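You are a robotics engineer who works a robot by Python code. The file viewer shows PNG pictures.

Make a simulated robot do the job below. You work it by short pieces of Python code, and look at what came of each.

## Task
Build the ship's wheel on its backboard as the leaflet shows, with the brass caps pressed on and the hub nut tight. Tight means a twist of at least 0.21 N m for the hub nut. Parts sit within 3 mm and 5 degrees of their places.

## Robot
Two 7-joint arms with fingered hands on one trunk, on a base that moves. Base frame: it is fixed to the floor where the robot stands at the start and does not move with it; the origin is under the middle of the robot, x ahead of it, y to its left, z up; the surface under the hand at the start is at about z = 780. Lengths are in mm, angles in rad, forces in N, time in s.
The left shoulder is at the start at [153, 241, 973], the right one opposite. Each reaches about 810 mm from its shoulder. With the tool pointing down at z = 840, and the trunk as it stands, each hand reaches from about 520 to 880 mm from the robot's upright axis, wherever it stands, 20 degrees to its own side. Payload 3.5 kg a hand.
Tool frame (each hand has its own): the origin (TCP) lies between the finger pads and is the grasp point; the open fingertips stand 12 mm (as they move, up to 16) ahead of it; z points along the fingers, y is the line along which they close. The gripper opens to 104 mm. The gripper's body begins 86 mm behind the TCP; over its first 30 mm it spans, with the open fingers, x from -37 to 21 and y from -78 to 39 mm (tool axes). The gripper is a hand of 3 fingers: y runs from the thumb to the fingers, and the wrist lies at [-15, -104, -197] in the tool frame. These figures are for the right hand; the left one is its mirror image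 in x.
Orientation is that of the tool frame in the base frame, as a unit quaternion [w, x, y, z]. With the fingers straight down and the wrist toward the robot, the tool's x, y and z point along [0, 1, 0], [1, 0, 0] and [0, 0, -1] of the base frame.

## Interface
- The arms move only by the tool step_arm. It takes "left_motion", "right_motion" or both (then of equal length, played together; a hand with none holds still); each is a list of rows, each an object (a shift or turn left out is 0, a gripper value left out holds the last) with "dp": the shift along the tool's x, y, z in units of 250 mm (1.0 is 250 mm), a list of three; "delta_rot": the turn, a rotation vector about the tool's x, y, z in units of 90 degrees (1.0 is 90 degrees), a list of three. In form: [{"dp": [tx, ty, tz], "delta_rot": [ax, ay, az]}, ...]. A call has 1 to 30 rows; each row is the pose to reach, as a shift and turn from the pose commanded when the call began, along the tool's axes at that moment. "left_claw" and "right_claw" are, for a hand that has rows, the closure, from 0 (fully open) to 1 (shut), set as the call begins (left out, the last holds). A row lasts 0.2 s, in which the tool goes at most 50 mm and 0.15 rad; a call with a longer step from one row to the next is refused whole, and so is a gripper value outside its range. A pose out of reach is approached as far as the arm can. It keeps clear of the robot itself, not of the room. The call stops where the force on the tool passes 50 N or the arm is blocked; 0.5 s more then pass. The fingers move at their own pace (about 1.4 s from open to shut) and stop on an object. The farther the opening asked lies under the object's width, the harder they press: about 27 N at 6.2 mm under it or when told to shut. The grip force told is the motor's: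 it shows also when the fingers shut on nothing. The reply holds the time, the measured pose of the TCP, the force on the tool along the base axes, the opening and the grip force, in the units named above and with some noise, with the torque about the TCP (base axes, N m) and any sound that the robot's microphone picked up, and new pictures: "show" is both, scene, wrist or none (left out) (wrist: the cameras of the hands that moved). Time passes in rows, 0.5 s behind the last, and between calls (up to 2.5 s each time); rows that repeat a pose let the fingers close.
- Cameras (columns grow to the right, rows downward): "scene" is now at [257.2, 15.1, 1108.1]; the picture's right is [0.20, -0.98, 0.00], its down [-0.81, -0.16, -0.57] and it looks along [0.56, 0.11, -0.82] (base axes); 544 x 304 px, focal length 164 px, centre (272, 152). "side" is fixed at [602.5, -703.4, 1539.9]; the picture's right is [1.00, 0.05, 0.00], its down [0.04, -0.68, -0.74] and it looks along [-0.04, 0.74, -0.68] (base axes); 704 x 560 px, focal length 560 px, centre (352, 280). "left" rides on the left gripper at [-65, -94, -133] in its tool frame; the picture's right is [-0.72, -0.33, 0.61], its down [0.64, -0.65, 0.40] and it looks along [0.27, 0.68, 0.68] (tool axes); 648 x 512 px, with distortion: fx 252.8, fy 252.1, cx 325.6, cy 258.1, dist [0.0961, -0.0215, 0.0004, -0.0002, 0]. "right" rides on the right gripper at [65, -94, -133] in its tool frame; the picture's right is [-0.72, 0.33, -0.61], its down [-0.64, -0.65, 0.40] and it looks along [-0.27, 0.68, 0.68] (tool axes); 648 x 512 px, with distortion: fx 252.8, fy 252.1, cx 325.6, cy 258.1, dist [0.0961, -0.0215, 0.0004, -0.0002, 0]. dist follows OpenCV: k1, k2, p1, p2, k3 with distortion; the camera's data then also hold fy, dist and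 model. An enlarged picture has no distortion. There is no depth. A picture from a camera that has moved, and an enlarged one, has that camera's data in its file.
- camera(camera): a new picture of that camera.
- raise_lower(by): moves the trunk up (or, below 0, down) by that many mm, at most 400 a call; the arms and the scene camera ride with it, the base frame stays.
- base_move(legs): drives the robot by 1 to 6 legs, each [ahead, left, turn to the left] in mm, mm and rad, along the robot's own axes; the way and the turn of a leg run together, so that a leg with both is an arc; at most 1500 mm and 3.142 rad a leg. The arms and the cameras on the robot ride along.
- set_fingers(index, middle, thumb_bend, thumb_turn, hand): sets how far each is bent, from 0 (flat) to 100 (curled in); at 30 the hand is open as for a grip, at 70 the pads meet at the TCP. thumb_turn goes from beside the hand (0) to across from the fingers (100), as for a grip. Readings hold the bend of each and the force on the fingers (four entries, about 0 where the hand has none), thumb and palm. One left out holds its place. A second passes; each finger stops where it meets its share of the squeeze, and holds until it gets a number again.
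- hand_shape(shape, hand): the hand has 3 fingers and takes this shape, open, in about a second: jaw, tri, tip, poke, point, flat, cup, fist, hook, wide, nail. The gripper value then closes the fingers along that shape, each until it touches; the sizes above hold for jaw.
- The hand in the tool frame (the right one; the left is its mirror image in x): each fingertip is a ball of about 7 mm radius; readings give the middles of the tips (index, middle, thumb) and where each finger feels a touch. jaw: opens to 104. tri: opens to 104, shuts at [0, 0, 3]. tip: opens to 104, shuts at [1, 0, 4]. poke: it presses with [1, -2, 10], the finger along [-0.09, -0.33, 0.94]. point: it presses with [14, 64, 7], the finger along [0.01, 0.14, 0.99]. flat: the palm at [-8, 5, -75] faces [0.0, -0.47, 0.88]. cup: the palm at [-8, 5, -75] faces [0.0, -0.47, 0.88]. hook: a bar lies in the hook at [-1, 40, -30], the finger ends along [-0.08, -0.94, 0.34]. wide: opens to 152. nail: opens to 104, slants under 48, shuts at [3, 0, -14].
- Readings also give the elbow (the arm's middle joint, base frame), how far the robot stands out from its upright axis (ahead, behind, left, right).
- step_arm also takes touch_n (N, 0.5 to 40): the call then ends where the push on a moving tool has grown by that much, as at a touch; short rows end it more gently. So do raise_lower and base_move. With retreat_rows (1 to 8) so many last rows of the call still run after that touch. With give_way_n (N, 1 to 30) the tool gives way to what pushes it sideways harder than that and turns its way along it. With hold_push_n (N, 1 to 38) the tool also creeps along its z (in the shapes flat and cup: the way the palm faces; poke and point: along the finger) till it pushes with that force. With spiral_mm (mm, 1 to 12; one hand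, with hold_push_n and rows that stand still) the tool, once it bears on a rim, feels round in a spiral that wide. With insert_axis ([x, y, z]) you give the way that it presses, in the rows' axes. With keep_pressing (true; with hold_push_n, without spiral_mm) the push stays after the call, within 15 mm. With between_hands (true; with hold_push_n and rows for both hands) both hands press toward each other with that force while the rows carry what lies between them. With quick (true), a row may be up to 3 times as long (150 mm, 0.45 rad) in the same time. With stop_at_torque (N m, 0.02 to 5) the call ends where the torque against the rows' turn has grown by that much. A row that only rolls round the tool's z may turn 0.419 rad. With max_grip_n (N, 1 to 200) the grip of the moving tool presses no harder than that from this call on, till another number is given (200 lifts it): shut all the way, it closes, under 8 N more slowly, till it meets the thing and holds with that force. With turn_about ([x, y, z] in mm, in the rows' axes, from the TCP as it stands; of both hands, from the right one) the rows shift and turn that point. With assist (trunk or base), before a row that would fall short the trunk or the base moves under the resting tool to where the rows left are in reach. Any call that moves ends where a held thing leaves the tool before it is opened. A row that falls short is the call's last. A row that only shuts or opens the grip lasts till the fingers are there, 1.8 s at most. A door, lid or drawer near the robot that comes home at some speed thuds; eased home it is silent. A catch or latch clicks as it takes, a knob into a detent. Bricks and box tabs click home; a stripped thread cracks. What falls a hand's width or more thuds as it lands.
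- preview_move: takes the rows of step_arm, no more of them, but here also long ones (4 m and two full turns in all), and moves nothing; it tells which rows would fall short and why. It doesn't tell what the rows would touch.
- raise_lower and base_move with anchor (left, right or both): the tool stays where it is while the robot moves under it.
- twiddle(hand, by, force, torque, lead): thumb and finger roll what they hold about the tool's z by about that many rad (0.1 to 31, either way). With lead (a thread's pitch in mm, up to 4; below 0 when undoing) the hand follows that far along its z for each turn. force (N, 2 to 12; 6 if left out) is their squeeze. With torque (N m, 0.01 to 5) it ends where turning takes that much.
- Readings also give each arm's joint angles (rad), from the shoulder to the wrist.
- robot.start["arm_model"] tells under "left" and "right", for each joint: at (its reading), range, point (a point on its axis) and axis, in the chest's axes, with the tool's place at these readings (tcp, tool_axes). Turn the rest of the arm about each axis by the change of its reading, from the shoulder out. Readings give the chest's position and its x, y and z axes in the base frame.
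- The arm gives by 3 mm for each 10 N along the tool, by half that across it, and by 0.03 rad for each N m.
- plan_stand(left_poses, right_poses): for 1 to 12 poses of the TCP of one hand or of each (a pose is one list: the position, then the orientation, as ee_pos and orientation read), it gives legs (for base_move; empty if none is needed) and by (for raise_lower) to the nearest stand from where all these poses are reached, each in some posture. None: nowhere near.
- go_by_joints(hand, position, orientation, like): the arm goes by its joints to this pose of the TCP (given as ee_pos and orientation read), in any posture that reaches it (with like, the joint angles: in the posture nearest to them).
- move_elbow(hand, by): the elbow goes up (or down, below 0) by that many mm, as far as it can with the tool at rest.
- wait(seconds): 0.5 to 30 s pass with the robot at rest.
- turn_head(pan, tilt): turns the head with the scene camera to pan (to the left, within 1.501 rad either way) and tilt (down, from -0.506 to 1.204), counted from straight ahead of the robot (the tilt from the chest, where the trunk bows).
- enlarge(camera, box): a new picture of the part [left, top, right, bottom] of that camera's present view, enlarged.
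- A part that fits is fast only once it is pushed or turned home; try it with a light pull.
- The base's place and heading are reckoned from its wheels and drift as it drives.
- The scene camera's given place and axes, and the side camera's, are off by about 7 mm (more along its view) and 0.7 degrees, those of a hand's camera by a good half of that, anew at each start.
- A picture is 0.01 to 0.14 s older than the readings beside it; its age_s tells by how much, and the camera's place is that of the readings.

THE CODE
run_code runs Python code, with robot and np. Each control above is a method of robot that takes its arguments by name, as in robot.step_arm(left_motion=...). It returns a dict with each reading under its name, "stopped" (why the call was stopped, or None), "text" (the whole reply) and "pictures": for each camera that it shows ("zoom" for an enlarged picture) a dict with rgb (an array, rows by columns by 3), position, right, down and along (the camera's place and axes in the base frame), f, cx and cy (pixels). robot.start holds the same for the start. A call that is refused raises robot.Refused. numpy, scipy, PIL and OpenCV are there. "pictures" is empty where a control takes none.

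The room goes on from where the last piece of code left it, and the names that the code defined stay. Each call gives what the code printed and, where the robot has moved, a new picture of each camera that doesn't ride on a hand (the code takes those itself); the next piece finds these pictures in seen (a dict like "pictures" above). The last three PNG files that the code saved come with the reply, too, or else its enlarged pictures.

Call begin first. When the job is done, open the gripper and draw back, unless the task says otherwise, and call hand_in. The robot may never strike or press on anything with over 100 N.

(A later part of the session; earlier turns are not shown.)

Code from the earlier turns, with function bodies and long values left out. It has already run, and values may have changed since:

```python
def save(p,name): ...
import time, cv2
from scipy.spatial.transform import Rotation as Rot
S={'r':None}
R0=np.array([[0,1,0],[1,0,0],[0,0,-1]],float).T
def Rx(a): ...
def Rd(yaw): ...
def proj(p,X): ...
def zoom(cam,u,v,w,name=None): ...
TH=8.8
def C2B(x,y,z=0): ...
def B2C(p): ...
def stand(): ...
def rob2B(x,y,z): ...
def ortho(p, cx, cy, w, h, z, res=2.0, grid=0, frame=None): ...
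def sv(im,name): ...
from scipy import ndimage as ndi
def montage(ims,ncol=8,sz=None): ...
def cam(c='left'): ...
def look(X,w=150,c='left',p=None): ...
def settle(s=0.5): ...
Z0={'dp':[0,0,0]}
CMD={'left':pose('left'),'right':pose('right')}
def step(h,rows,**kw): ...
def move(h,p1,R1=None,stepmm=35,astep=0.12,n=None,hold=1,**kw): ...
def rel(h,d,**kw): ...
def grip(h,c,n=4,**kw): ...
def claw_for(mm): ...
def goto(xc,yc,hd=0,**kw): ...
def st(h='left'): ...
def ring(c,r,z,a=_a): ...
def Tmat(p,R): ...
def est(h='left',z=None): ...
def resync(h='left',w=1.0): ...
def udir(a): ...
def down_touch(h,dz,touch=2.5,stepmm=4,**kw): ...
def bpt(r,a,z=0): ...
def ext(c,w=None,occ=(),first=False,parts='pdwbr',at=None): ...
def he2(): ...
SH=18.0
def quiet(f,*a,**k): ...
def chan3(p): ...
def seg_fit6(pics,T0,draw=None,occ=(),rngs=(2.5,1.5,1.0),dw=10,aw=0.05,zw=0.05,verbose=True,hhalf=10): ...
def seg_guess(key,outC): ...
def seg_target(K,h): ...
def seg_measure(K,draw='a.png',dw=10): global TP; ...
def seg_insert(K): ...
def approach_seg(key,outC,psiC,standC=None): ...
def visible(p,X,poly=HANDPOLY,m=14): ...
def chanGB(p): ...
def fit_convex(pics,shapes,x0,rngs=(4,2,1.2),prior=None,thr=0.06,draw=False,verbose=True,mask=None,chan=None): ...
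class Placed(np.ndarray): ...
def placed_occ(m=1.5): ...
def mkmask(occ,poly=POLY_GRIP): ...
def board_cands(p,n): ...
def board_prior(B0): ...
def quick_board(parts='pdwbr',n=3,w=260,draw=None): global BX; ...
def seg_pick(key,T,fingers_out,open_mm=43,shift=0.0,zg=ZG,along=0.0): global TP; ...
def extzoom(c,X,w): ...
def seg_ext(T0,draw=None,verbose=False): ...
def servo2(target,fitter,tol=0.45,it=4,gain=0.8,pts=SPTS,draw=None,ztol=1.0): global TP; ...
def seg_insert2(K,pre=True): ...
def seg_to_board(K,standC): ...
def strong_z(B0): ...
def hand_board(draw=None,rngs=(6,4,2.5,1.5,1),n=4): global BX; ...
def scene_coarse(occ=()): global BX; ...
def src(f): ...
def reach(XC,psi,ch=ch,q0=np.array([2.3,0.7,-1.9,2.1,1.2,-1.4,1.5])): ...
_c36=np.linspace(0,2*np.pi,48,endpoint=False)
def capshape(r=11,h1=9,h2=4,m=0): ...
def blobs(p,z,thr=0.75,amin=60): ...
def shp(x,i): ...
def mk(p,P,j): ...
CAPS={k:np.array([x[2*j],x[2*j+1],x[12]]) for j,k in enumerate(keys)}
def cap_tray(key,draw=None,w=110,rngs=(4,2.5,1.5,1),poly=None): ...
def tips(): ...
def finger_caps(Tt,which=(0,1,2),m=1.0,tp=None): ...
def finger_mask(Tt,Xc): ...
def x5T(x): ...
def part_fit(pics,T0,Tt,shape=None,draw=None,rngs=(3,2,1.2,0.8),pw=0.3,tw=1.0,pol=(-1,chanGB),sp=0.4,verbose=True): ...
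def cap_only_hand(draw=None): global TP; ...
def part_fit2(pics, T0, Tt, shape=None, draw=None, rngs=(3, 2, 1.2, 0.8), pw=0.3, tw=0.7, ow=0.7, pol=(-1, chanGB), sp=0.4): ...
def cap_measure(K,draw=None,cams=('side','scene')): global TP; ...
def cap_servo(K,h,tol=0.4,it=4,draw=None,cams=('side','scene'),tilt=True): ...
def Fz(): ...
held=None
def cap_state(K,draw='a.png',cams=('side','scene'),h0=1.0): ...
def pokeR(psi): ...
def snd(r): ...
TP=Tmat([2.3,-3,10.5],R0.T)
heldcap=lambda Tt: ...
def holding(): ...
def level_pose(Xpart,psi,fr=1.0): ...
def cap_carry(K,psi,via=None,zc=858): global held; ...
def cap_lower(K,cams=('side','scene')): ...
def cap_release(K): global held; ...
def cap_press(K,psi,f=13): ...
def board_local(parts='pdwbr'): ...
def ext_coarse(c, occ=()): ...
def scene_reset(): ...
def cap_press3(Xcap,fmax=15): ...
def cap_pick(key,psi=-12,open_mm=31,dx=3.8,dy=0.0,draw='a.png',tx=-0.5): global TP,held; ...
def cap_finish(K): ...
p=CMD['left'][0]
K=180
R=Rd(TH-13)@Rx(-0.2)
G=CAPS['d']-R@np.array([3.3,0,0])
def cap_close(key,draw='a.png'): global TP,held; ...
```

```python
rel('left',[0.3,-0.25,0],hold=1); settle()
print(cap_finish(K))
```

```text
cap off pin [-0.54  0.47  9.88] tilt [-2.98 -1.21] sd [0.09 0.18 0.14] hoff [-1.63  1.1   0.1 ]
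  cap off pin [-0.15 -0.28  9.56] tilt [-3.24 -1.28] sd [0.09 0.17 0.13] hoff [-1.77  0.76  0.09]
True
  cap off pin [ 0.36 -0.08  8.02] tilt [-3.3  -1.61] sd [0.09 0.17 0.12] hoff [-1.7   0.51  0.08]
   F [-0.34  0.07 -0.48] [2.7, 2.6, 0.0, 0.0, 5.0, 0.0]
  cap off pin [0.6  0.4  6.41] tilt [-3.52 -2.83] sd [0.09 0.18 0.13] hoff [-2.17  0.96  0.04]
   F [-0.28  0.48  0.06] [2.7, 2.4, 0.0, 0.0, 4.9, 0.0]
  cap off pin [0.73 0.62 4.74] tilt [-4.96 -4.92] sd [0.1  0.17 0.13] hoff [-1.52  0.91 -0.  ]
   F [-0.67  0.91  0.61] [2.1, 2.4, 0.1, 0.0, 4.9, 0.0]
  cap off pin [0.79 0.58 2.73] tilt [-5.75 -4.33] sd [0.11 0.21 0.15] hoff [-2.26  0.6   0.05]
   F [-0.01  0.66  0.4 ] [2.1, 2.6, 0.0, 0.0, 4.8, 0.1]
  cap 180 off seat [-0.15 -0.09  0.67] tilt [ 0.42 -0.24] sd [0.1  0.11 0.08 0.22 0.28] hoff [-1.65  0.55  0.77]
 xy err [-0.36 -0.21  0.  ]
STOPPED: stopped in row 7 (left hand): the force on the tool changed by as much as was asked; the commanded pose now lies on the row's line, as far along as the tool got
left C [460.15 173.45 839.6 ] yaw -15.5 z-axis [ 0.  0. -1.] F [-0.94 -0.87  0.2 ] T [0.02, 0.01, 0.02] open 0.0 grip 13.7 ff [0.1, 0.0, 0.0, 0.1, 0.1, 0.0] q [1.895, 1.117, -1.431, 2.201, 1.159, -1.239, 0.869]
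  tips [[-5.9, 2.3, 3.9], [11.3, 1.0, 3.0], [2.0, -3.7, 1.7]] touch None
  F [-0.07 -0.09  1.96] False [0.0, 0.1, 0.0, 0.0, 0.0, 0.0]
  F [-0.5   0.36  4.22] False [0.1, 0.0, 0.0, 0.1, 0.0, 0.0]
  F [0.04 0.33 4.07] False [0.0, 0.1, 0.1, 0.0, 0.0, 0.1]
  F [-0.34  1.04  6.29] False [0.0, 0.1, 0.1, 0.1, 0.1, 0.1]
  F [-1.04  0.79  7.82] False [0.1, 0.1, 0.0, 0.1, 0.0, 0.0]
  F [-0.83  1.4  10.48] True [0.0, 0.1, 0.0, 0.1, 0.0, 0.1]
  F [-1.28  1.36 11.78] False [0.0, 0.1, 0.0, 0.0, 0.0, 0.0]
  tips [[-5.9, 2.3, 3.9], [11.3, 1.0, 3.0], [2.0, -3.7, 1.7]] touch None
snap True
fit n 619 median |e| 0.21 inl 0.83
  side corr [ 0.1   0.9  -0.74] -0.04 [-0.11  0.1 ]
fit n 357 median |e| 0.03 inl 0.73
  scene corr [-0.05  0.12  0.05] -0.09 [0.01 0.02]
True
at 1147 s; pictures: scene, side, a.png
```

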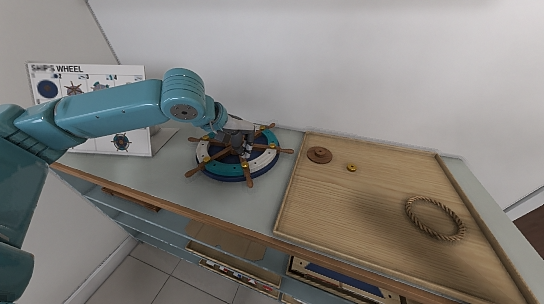

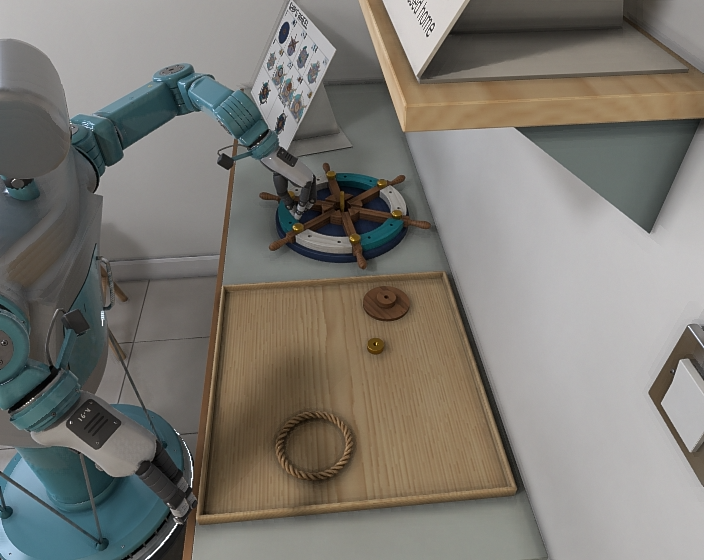

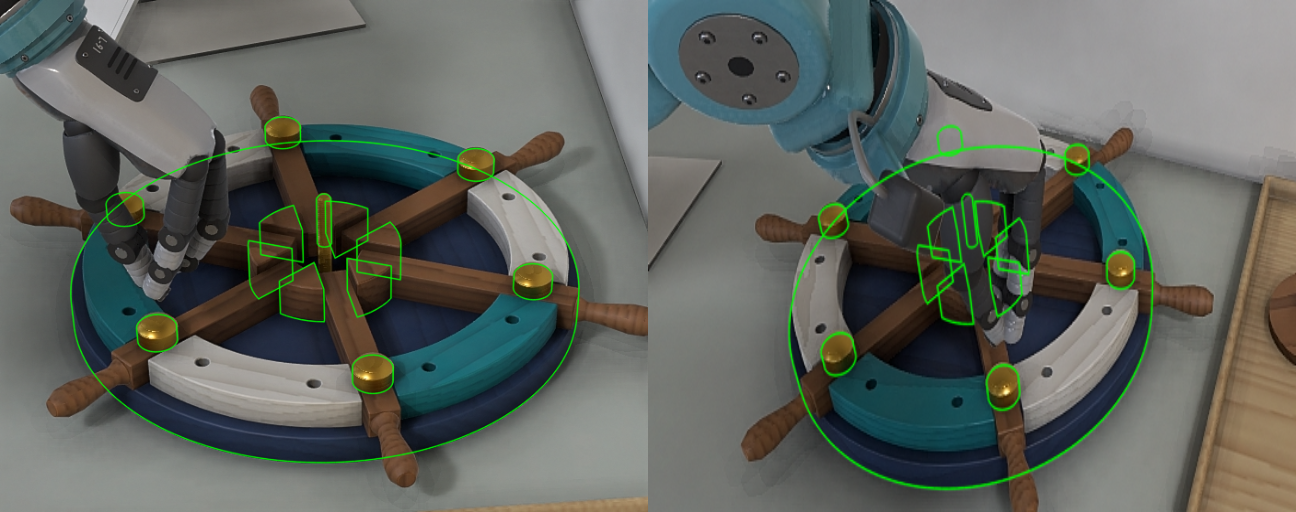

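```python
p=CMD['left'][0]; move('left',[p[0],p[1],900]); grip('left',claw_for(34),n=5)
o,th=stand(); move('left',rob2B(540,60,900),Rd(th-10))
goto(-110,-290); settle(); st()
move('left',C2B(470,-270,880),Rd(TH-10)); settle(); st()
p=cam(); save(p,'a.png'); z=look(C2B(475,-325,792),330,p=p); ZR1=z
sv(ortho(z,475,-325,170,170,792.5,res=4,grid=20),'b.png')
```

```text
stand C [-113.35 -293.61] 0.37
left C [ 427.99 -235.65  899.6 ] yaw -9.6 z-axis [-0.  0. -1.] F [ 1.02 -1.27 -0.2 ] T [0.02, 0.02, 0.02] open 35.5 grip 0.0 ff [0.1, 0.0, 0.0, 0.0, 0.0, 0.0] q [2.059, 0.52, -1.41, 2.049, 1.166, -1.576, 1.333]
left C [ 470.93 -272.66  879.4 ] yaw -10.1 z-axis [-0.  0. -1.] F [-0.29 -0.56 -0.6 ] T [0.0, -0.01, 0.01] open 35.5 grip 0.0 ff [0.0, 0.0, 0.0, 0.0, 0.0, 0.0] q [2.012, 0.38, -1.45, 1.831, 1.089, -1.503, 1.264]
at 1156 s; pictures: scene, side, a.png, b.png
```

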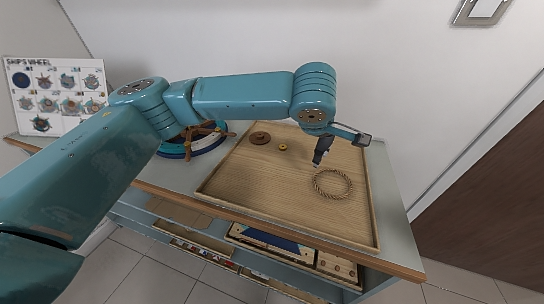

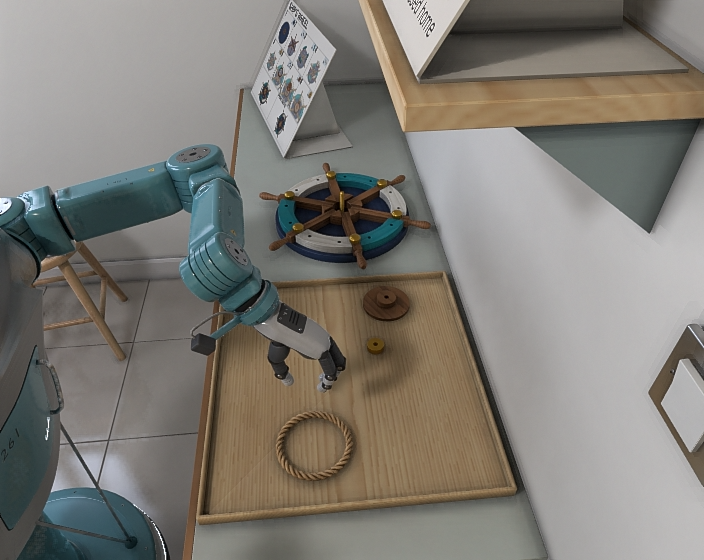

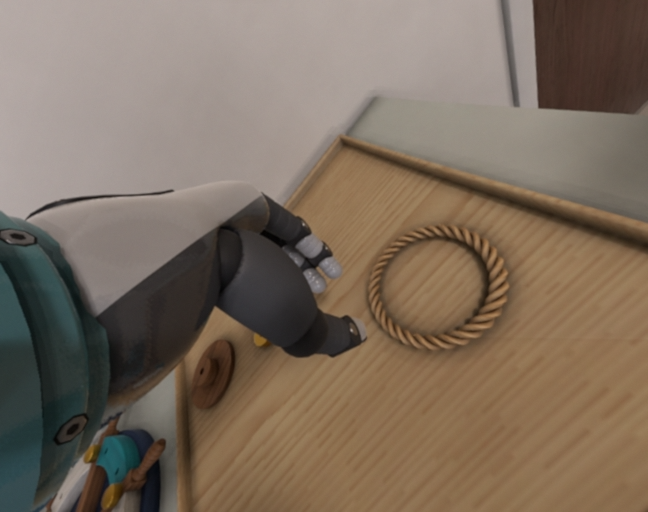

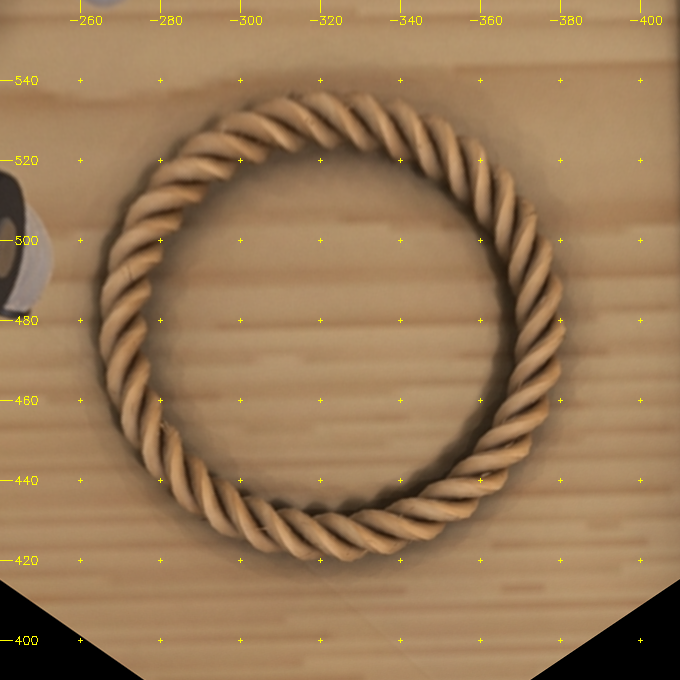

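```python
RING=C2B(478.5,-323,792.8); psi=-10; R=Rd(TH+psi)@Rx(-0.3)
Gp=RING-51.5*udir(TH+psi); G=Gp-R@np.array([2.0,0,0]); G[2]=840
grip('left',claw_for(26),n=4); move('left',G,R,hold=2); settle()
z=look(RING,330); o1=ortho(z,475,-325,170,170,792.8,res=3,grid=20)
G[2]=812; move('left',G,R,stepmm=10,hold=2); settle(); st()
r=down_touch('left',10,touch=2,stepmm=2.5); st()
if not r['stopped']:
    r=step('left',[Z0]*6,hold_push_n=4.5); st(); tips()
    r=step('left',[Z0]*8,hold_push_n=4.5,left_claw=1.0,max_grip_n=7); st(); tips()
    CMD['left']=(CMD['left'][0]-[0,0,1.4],CMD['left'][1])
    r=rel('left',[0,0,7],stepmm=2,hold=1); settle(); st(); tips()
sv(o1,'b.png')
sv(montage([cv2.resize(z['rgb'],(648,512)) for z in (look(Gp+20*udir(TH+psi),260),zoom('side',305,440,110))],2),'a.png')
```

```text
left C [ 427.45 -317.53  812.8 ] yaw -10.1 z-axis [ 0.01 -0.   -1.  ] F [-0.33 -0.15  0.4 ] T [-0.02, 0.04, -0.01] open 24.6 grip 0.1 ff [0.1, 0.1, 0.1, 0.1, 0.0, 0.0] q [1.908, 0.26, -1.56, 1.922, 0.923, -1.524, 1.492]
left C [ 428.09 -316.01  802.  ] yaw -10.0 z-axis [ 0.01 -0.   -1.  ] F [0.15 0.99 0.3 ] T [0.02, 0.0, 0.01] open 24.6 grip 0.1 ff [0.0, 0.1, 0.0, 0.0, 0.0, 0.0] q [1.887, 0.26, -1.576, 1.92, 0.897, -1.513, 1.497]
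left C [ 429.39 -316.82  798.3 ] yaw -10.0 z-axis [ 0.01 -0.   -1.  ] F [-0.48  0.18  4.4 ] T [-0.03, 0.12, -0.03] open 24.9 grip 0.1 ff [0.1, 0.1, 0.0, 0.0, 4.4, 0.1] q [1.88, 0.26, -1.578, 1.918, 0.892, -1.51, 1.497]
  tips [[-6.3, 19.5, 4.2], [10.9, 20.9, 3.5], [0.7, -20.8, 3.4]] touch [None, None, [-3.9, -24.3, 12.0]]
left C [ 428.06 -318.84  798.  ] yaw -10.1 z-axis [ 0.01 -0.   -1.  ] F [-0.79 -1.19  4.1 ] T [0.01, 0.05, -0.05] open 4.1 grip 6.4 ff [4.8, 2.8, 0.0, 0.0, 9.2, 0.0] q [1.88, 0.26, -1.578, 1.92, 0.888, -1.51, 1.501]
  tips [[-6.4, 7.9, 4.2], [10.5, 9.0, 4.0], [-0.3, -13.8, 2.6]] touch [[-6.3, 2.9, 5.2], [13.0, 4.1, 4.1], [-0.3, -9.6, 4.8]]
left C [ 428.62 -318.52  802.6 ] yaw -10.1 z-axis [ 0.01 -0.   -1.  ] F [-0.59  0.09 -0.6 ] T [-0.02, -0.02, 0.02] open 4.1 grip 6.6 ff [4.6, 2.4, 0.1, 0.1, 7.1, 0.0] q [1.885, 0.258, -1.571, 1.92, 0.897, -1.518, 1.497]
  tips [[-6.3, 8.3, 4.6], [10.5, 9.0, 4.0], [-0.3, -13.8, 2.6]] touch [[-5.7, 2.2, 3.7], [14.0, 4.2, 4.0], [2.1, -8.4, 2.5]]
at 1167 s; pictures: scene, side, b.png, a.png
```

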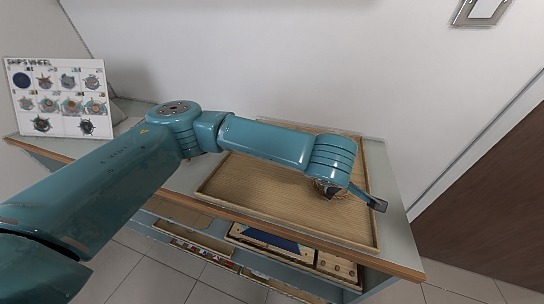

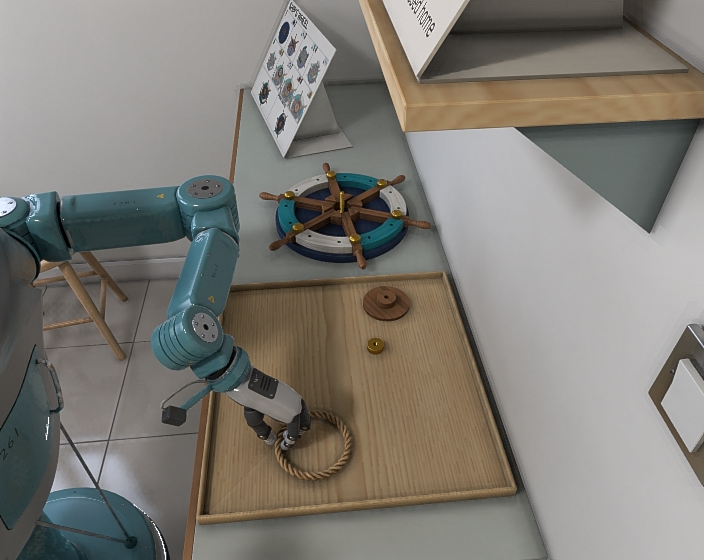

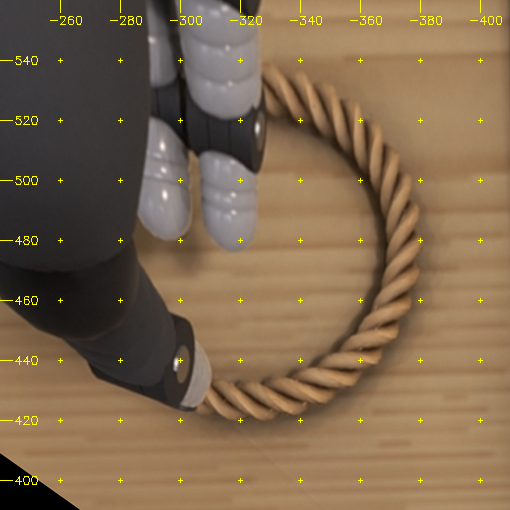

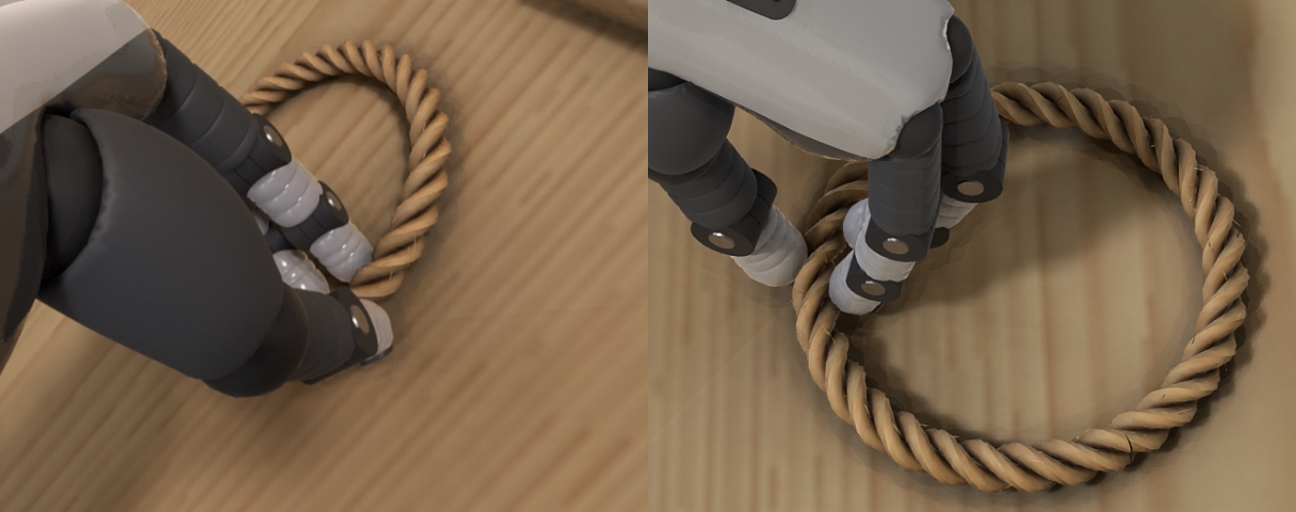

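```python
r=rel('left',[0,0,20],stepmm=4,hold=1); settle(1.5); st(); tips()
Tt=Tmat(*est())
def ring_pts(T,R=52,r=5.75,n=72):
    a=np.linspace(0,2*np.pi,n,endpoint=False); return ring([0,0],R,0,a)@T[:3,:3].T+T[:3,3]
def ring_draw(p,T):
    im=p['rgb'].copy(); C=ring_pts(T,n=120); t=np.roll(C,-1,0)-np.roll(C,1,0); d=C-p['position']; n=np.cross(t,d); n/=np.linalg.norm(n,axis=1)[:,None]
    for s in (-1,1):
        for u,v in proj(p,C+s*5.75*n): 
            if abs(u)<1e4 and abs(v)<1e4: cv2.circle(im,(int(u),int(v)),1,(0,255,0),-1)
    return cv2.resize(im,(648,512))
TP=Tmat([2,49.3,5.5],R0.T)
zs=[look((Tt@TP)[:3,3]-25*udir(TH+psi),260),extzoom('side',(Tt@TP)[:3,3],118)]
sv(montage([ring_draw(z,Tt@TP) for z in zs],2),'a.png')
```

```text
left C [ 427.18 -318.    822.4 ] yaw -9.9 z-axis [ 0. -0. -1.] F [ 0.17 -0.23 -1.  ] T [0.0, 0.01, -0.01] open 4.7 grip 6.6 ff [4.8, 2.8, 0.1, 0.1, 7.8, 0.1] q [1.915, 0.258, -1.532, 1.92, 0.942, -1.545, 1.477]
  tips [[-6.3, 7.8, 4.1], [10.5, 9.0, 4.0], [1.2, -12.8, 3.1]] touch [[-6.2, 2.4, 4.8], [11.8, 4.1, 4.5], [1.1, -7.8, 3.6]]
at 1170 s; pictures: scene, side, a.png
```

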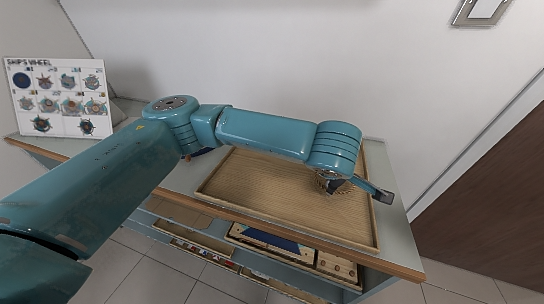

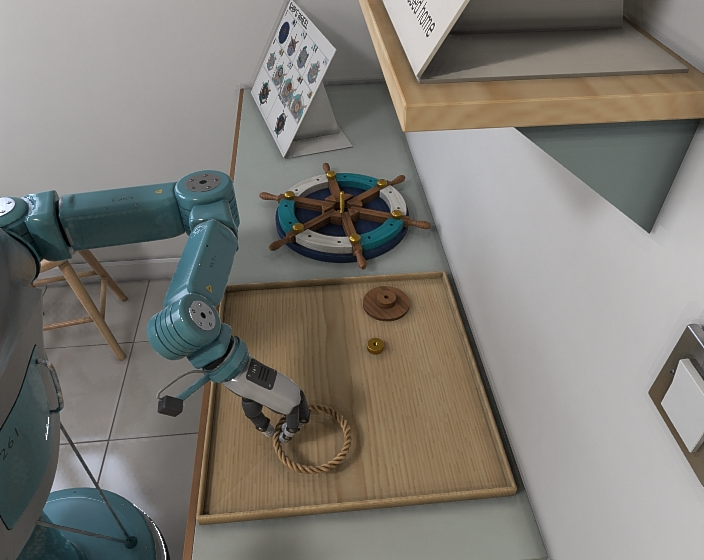

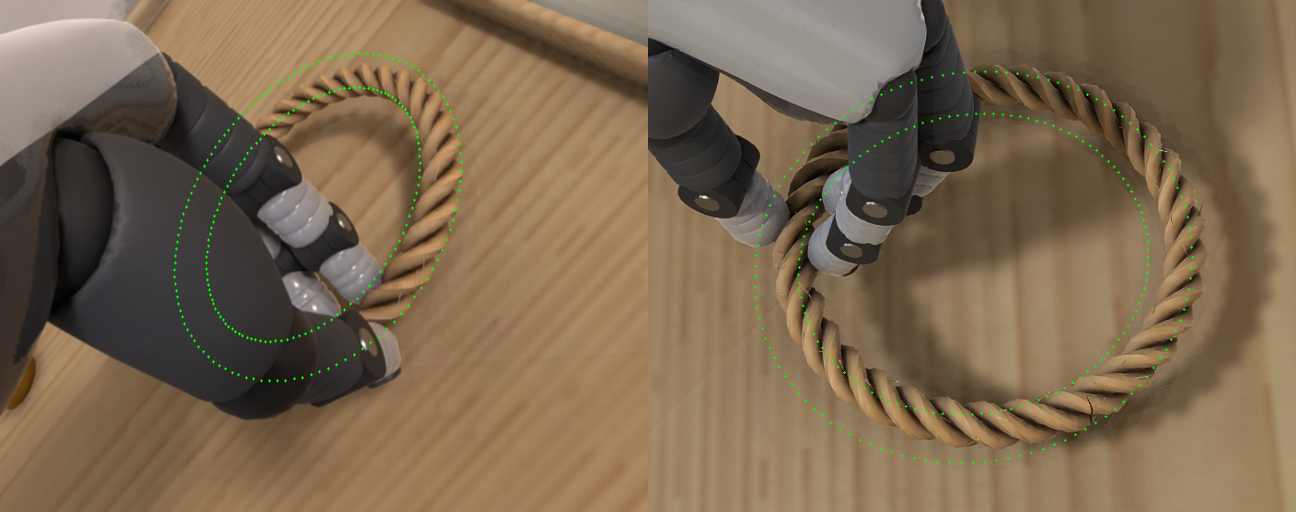

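```python
held=lambda Tt:np.vstack([ring([0,0],59,z,_c36) for z in(-8,8)])@(Tt@TP)[:3,:3].T+(Tt@TP)[:3,3]
o,th=stand(); r=move('left',C2B(430,-290,838),stepmm=10)
goto(-90,-60); settle(); st(); tips()
scene_reset(); b=ext('scene',first=True); sv(b['dbg'],'a.png')
```

```text
stand C [-88.8  -53.95] 0.02
left C [455.58 -45.63 837.5 ] yaw -10.1 z-axis [ 0.01  0.   -1.  ] F [ 0.04 -0.41 -0.5 ] T [0.03, 0.01, 0.02] open 3.4 grip 6.5 ff [4.8, 2.5, 0.0, 0.0, 7.4, 0.0] q [1.93, 0.356, -1.499, 1.984, 0.976, -1.55, 1.435]
  tips [[-6.3, 7.8, 4.1], [10.4, 9.8, 4.2], [-0.4, -12.9, 4.3]] touch [[-6.7, 3.1, 4.1], [12.2, 4.0, 3.3], [-0.1, -7.9, 3.7]]
fit n 260 median |e| 0.01 inl 0.83
  scene corr [ 2.54 -0.47 -0.08] 0.41 [0.08 0.  ]
at 1174 s; pictures: scene, side, a.png
```

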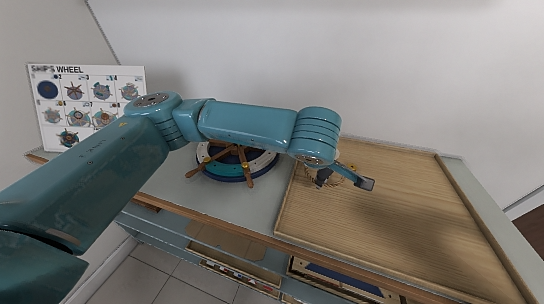

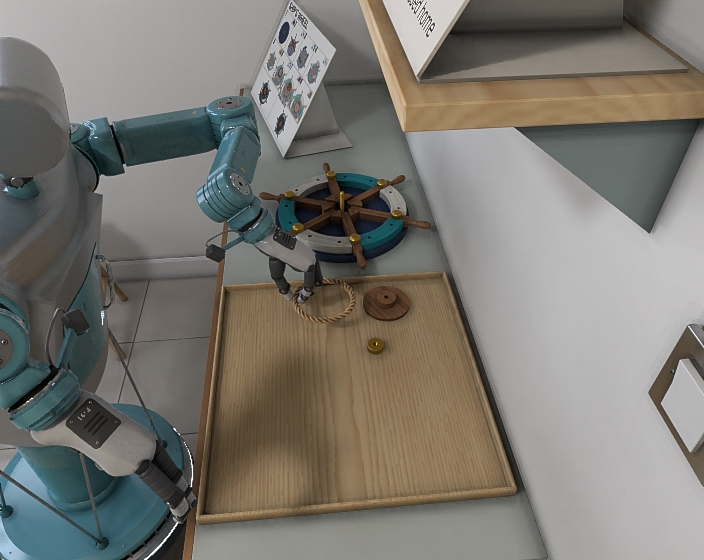

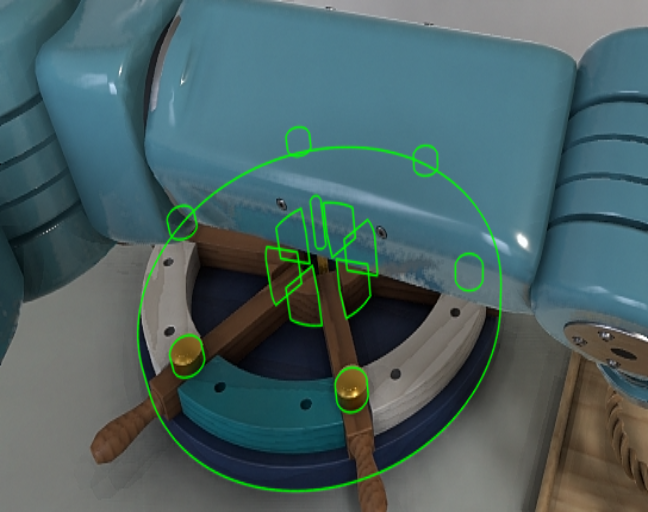

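```python
rel('left',[0,0,50],stepmm=10,hold=0)
R=Rd(TH-10); G=bpt(0,0)-R@TP[:3,3]; G[2]=886
move('left',G,R,stepmm=20); settle(); st(); tips()
hand_board('b.png',rngs=(6,4,2.5,1.5,1))
Tt=Tmat(*est()); occ=[held(Tt)]
for c in ('side','scene'): ext(c,occ=occ,first=True)
X=(Tt@TP)[:3,3]
zs=[look(X-25*udir(TH-10),260),extzoom('side',X-[0,0,20],118),extzoom('scene',X-[0,0,20],92)]
sv(montage([ring_draw(z,Tt@TP) for z in zs],2),'a.png')
```

```text
left C [506.25 260.72 885.1 ] yaw -9.8 z-axis [ 0.01 -0.   -1.  ] F [-0.65 -0.3   0.1 ] T [0.0, 0.03, 0.02] open 5.3 grip 7.7 ff [5.1, 2.7, 0.1, 0.0, 7.9, 0.0] q [1.913, 1.182, -1.321, 1.927, 1.306, -1.26, 0.597]
  tips [[-6.8, 9.4, 3.9], [10.4, 9.8, 4.2], [-0.4, -13.1, 3.2]] touch [[-5.3, 3.8, 3.5], [11.2, 3.7, 3.5], [-1.1, -7.6, 2.8]]
fit n 534 median |e| 0.09 inl 0.97
 board [553.42 253.24 798.99] a 38.72 change [-2.13  0.37 -0.02] -0.27
fit n 527 median |e| 0.21 inl 0.86
  side corr [-2.15  0.25  0.15] -0.23 [-0.   -0.03]
fit n 373 median |e| 0.43 inl 0.68
  scene corr [-2.38  0.    0.75] -0.38 [-0.03  0.19]
at 1180 s; pictures: scene, side, b.png, a.png
```

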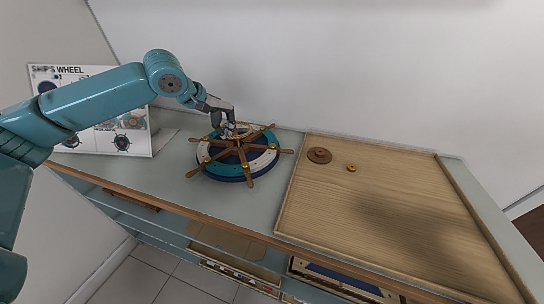

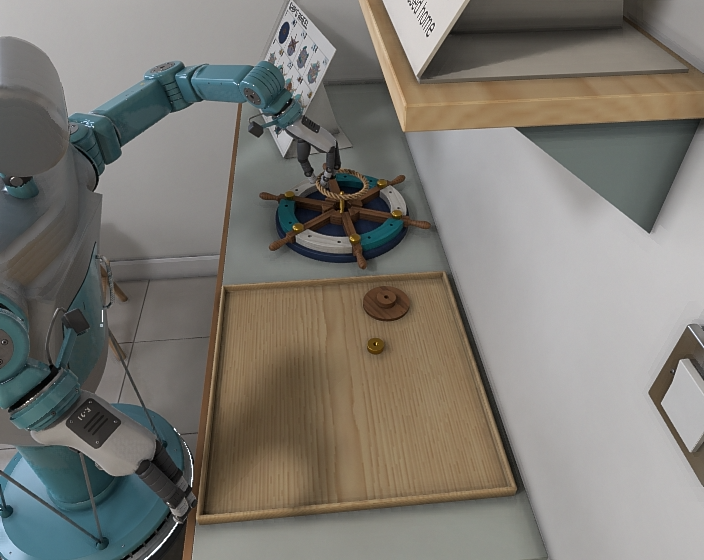

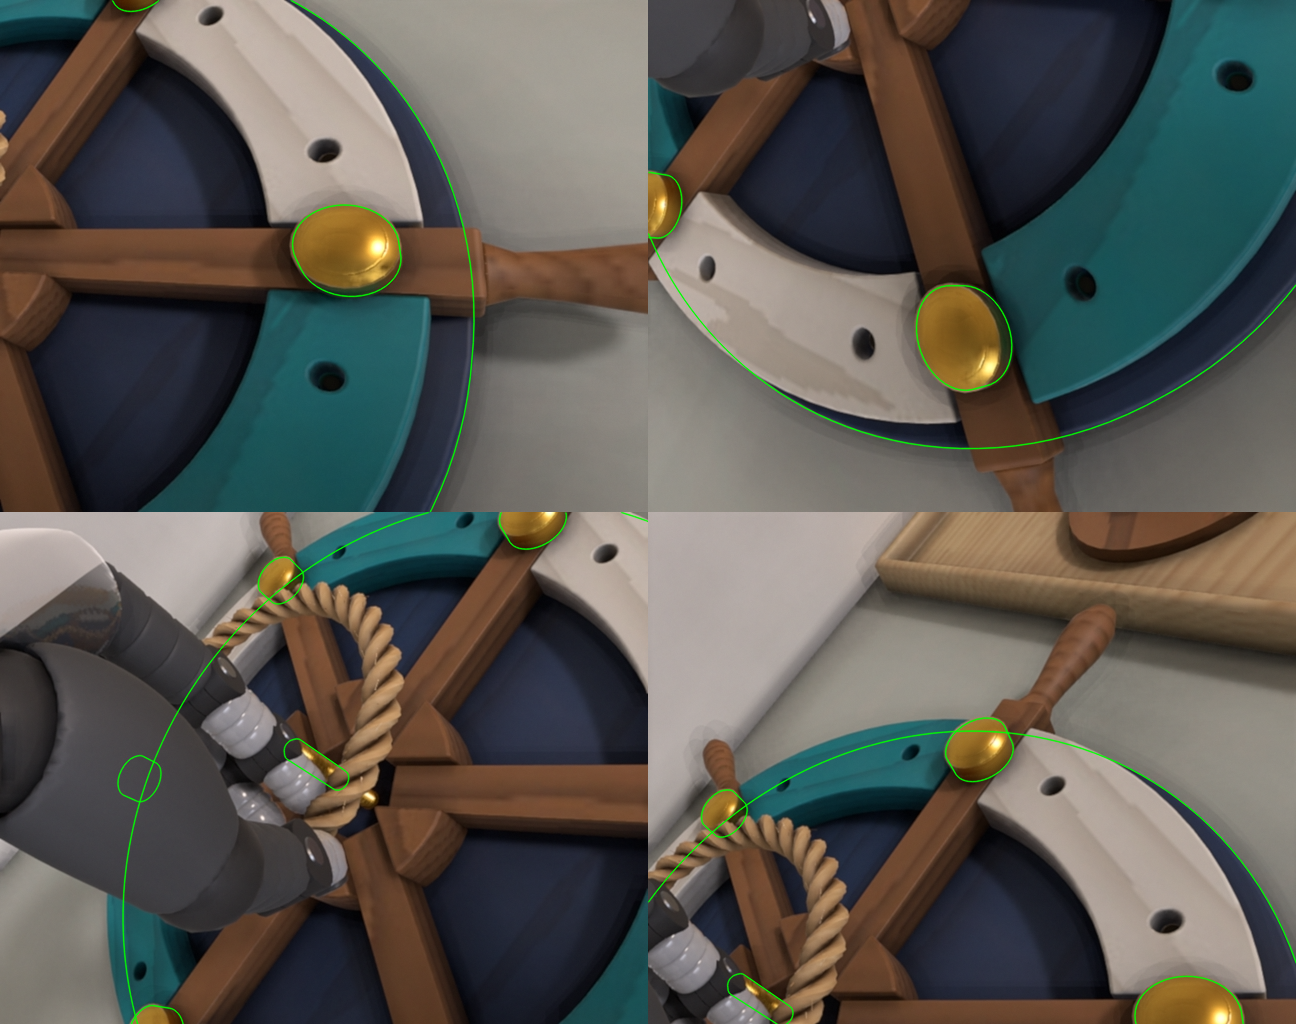

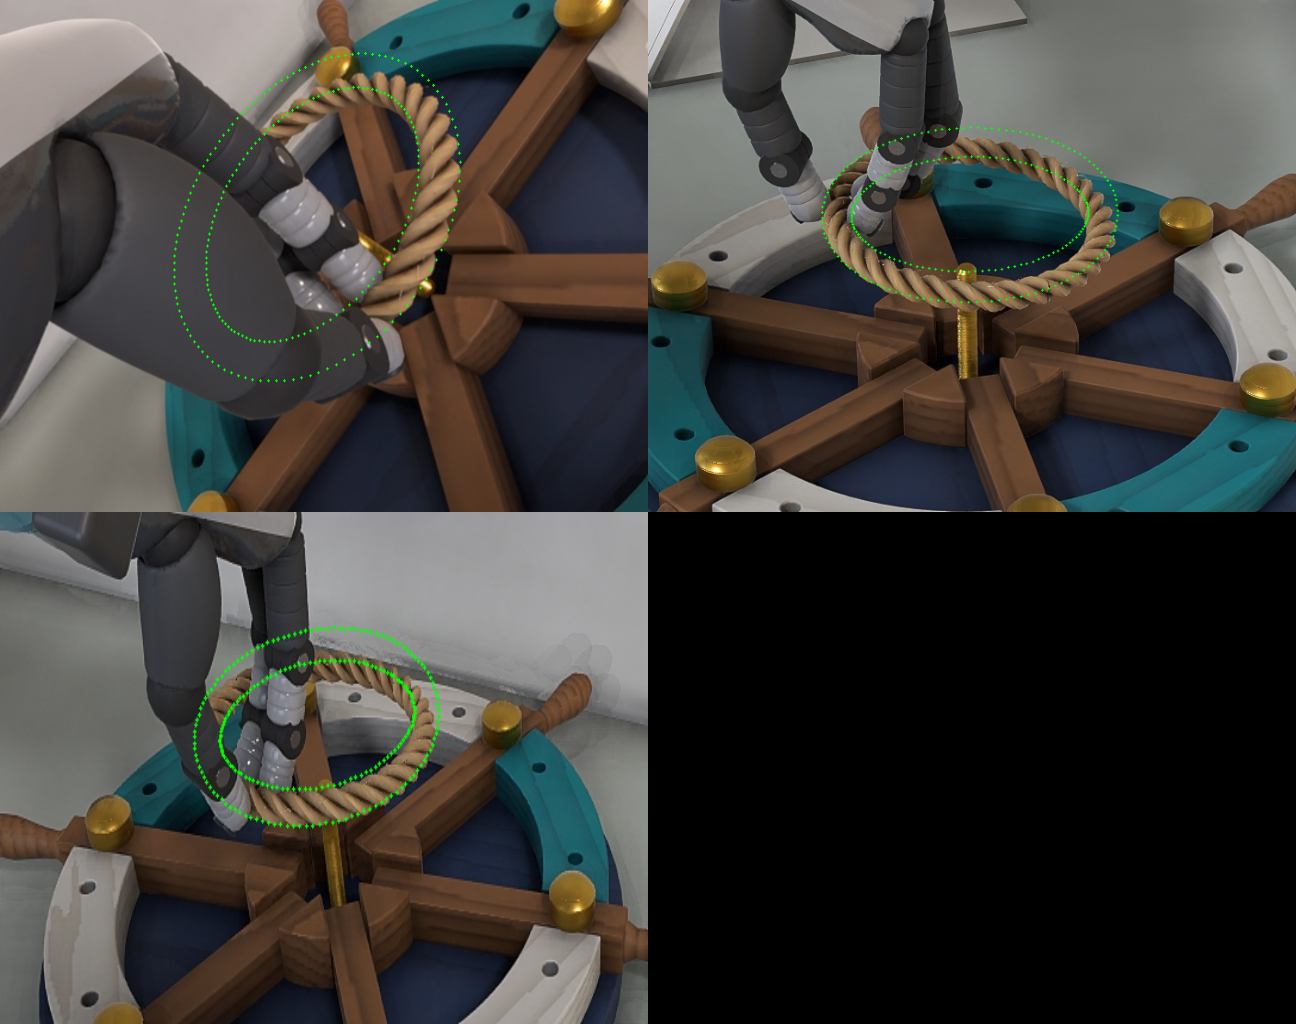

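```python
from scipy.optimize import minimize
def ropemap(p):
    im=cv2.GaussianBlur(p['rgb'].astype(np.float32),(0,0),1.0)+3; lr=np.log(im[...,0]/im[...,1]); lb=np.log(im[...,1]/im[...,2])
    m=((lr>0.15)&(lr<0.385)&(lb>0.18)&(lb<0.62)&(im[...,0]>70)).astype(np.uint8)
    m=cv2.morphologyEx(m,cv2.MORPH_OPEN,np.ones((3,3),np.uint8))
    return m
def ring_fit(pics,T0,draw=None,rr=5.3,pw=0.002,fixz=False):
    maps=[]
    for p in pics:
        m=ropemap(p); sc=p['f']/np.linalg.norm(T0[:3,3]-p['position']); k=int(3.5*sc)|1
        m=cv2.morphologyEx(m,cv2.MORPH_CLOSE,cv2.getStructuringElement(cv2.MORPH_ELLIPSE,(k,k))).astype(np.float32)
        maps.append((m,sc))
    n=T0[:3,2]; x0=np.r_[T0[:3,3],-n[1]*50,n[0]*50]
    def TT(x): return Tmat(x[:3],Rot.from_rotvec([x[3]/50,x[4]/50,0]).as_matrix()) if not fixz else Tmat([x[0],x[1],x0[2]],np.eye(3))
    x=x0.copy()
    for sg in (2.5,1.2,0.6):
        M=[cv2.GaussianBlur(m,(0,0),sg*sc) for m,sc in maps]
        def cost(x):
            C=ring_pts(TT(x),n=150); t=np.roll(C,-1,0)-np.roll(C,1,0); s=0
            for p,m in zip(pics,M):
                nn=np.cross(t,C-p['position']); nn/=np.linalg.norm(nn,axis=1)[:,None]
                for o,w in ((rr-1.5,1),(-rr+1.5,1),(rr+1.5,-1),(-rr-1.5,-1),(0,0.3)):
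                    uv=proj(p,C+o*nn)-0.5; s-=w*ndi.map_coordinates(m,[uv[:,1],uv[:,0]],order=1).mean()
            return s+pw*((x-x0)**2).sum()*0.1
        x=minimize(cost,x,method='Powell',options={'xtol':0.02,'ftol':1e-5}).x
    T=TT(x)
    if draw: sv(montage([ring_draw(p,T) for p in pics]+[cv2.resize(np.repeat((maps[1][0]*255).astype(np.uint8)[...,None],3,2),(648,512))],2),draw)
    print('  ring off seat',B2C(T[:3,3]-bpt(0,0,SH+5.5)),'tilt',np.degrees(B2C(T[:3,2])[:2]),'score',round(cost(x),2)); return T
T0=Tt@TP; T0=Tmat(T0[:3,3]-[0,0,6],Rot.from_rotvec(np.cross([0,0,1],udir(TH-10))*0.11).as_matrix())
T=ring_fit(zs,T0,'a.png'); TP=np.linalg.inv(Tt)@T; print(TP[:3,3])
```

```text
ring off seat [ 1.22  3.29 53.  ] tilt [ 4.99 -0.31] score -3.69
[ 4.44 48.11 10.81]
at 1180 s; pictures: a.png
```

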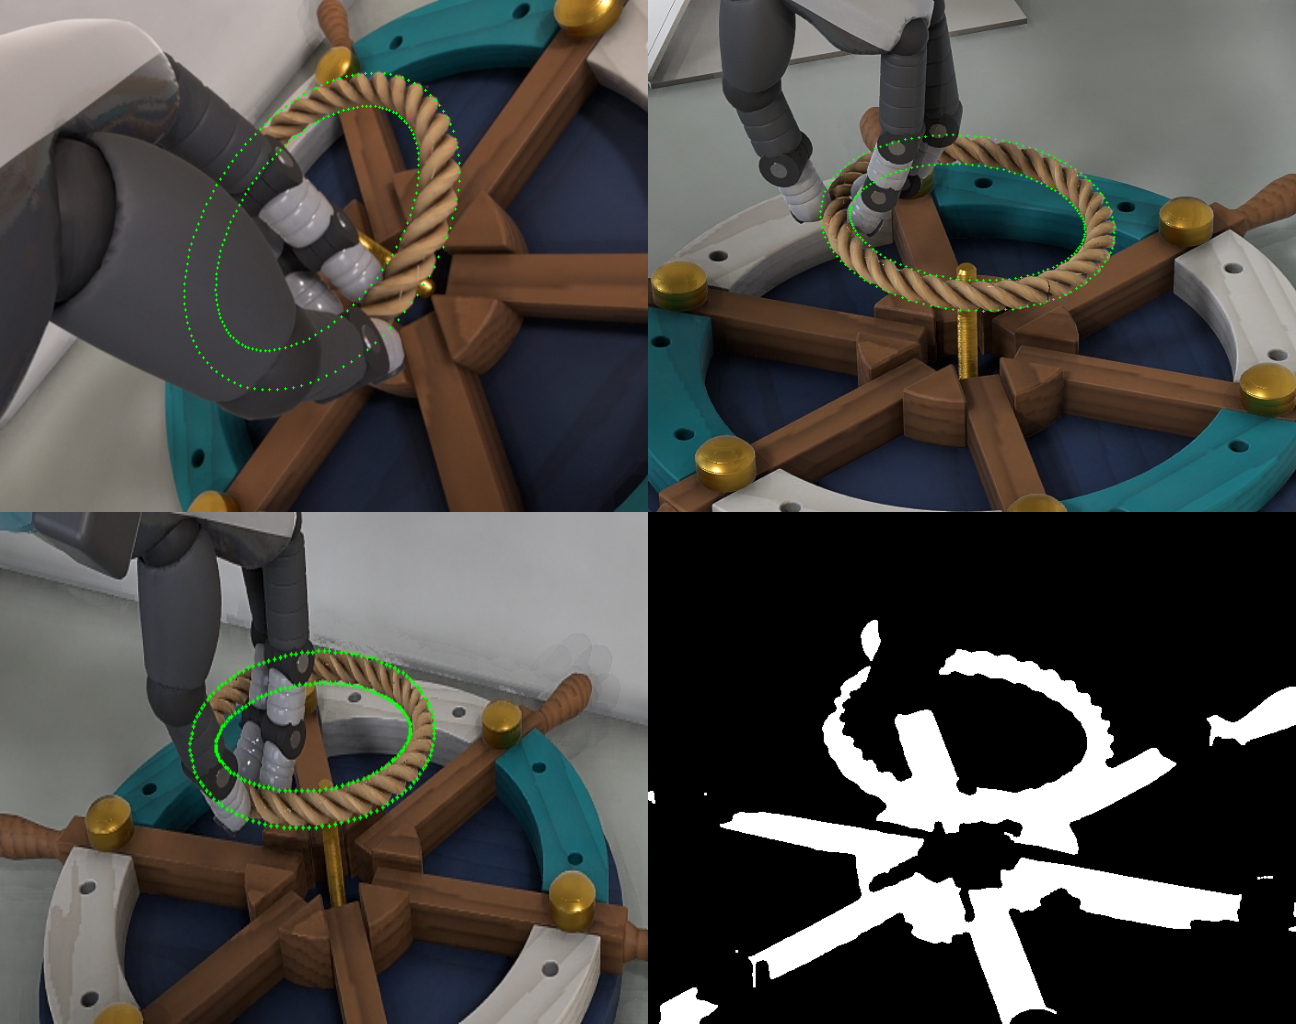

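```python
def ropemap(p):
    im=cv2.GaussianBlur(p['rgb'].astype(np.float32),(0,0),1.0)+3; lr=np.log(im[...,0]/im[...,1]); lb=np.log(im[...,1]/im[...,2])
    hi=0.315 if p['rgb'].shape[1]==704 else 0.36
    m=((lr>0.15)&(lr<hi)&(lb>0.18)&(lb<0.62)&(im[...,0]>70)).astype(np.uint8)
    return cv2.morphologyEx(m,cv2.MORPH_OPEN,np.ones((3,3),np.uint8))
def ring_measure(draw='a.png'):
    global TP
    Tt=Tmat(*est()); occ=[held(Tt)]
    for c in ('side','scene'): quiet(ext,c,occ=occ,parts='pbr')
    X=(Tt@TP)[:3,3]; zs=[look(X-25*udir(TH-10),260),extzoom('side',X,118),extzoom('scene',X,92)]; Tt=zs[0]['tool']
    T=ring_fit(zs,Tt@TP,draw); TP=np.linalg.inv(Tt)@T; return T[:3,3]-bpt(0,0,SH+5.5)
e=T[:3,3]-bpt(0,0,SH+5.5)
move('left',CMD['left'][0]-[e[0],e[1],0],hold=1); rel('left',[0,0,-(e[2]-14)],stepmm=6); settle(); st()
e=ring_measure()
```

```text
left C [505.19 257.14 846.8 ] yaw -9.8 z-axis [ 0.01 -0.   -1.  ] F [-0.39  0.77  0.3 ] T [-0.01, 0.03, 0.03] open 6.4 grip 6.7 ff [4.9, 2.5, 0.0, 0.0, 7.5, 0.0] q [1.826, 1.197, -1.349, 1.962, 1.227, -1.178, 0.637]
  ring off seat [-0.72 -2.76 15.34] tilt [ 4.14 -0.74] score -4.06
at 1183 s; pictures: scene, side, a.png
```

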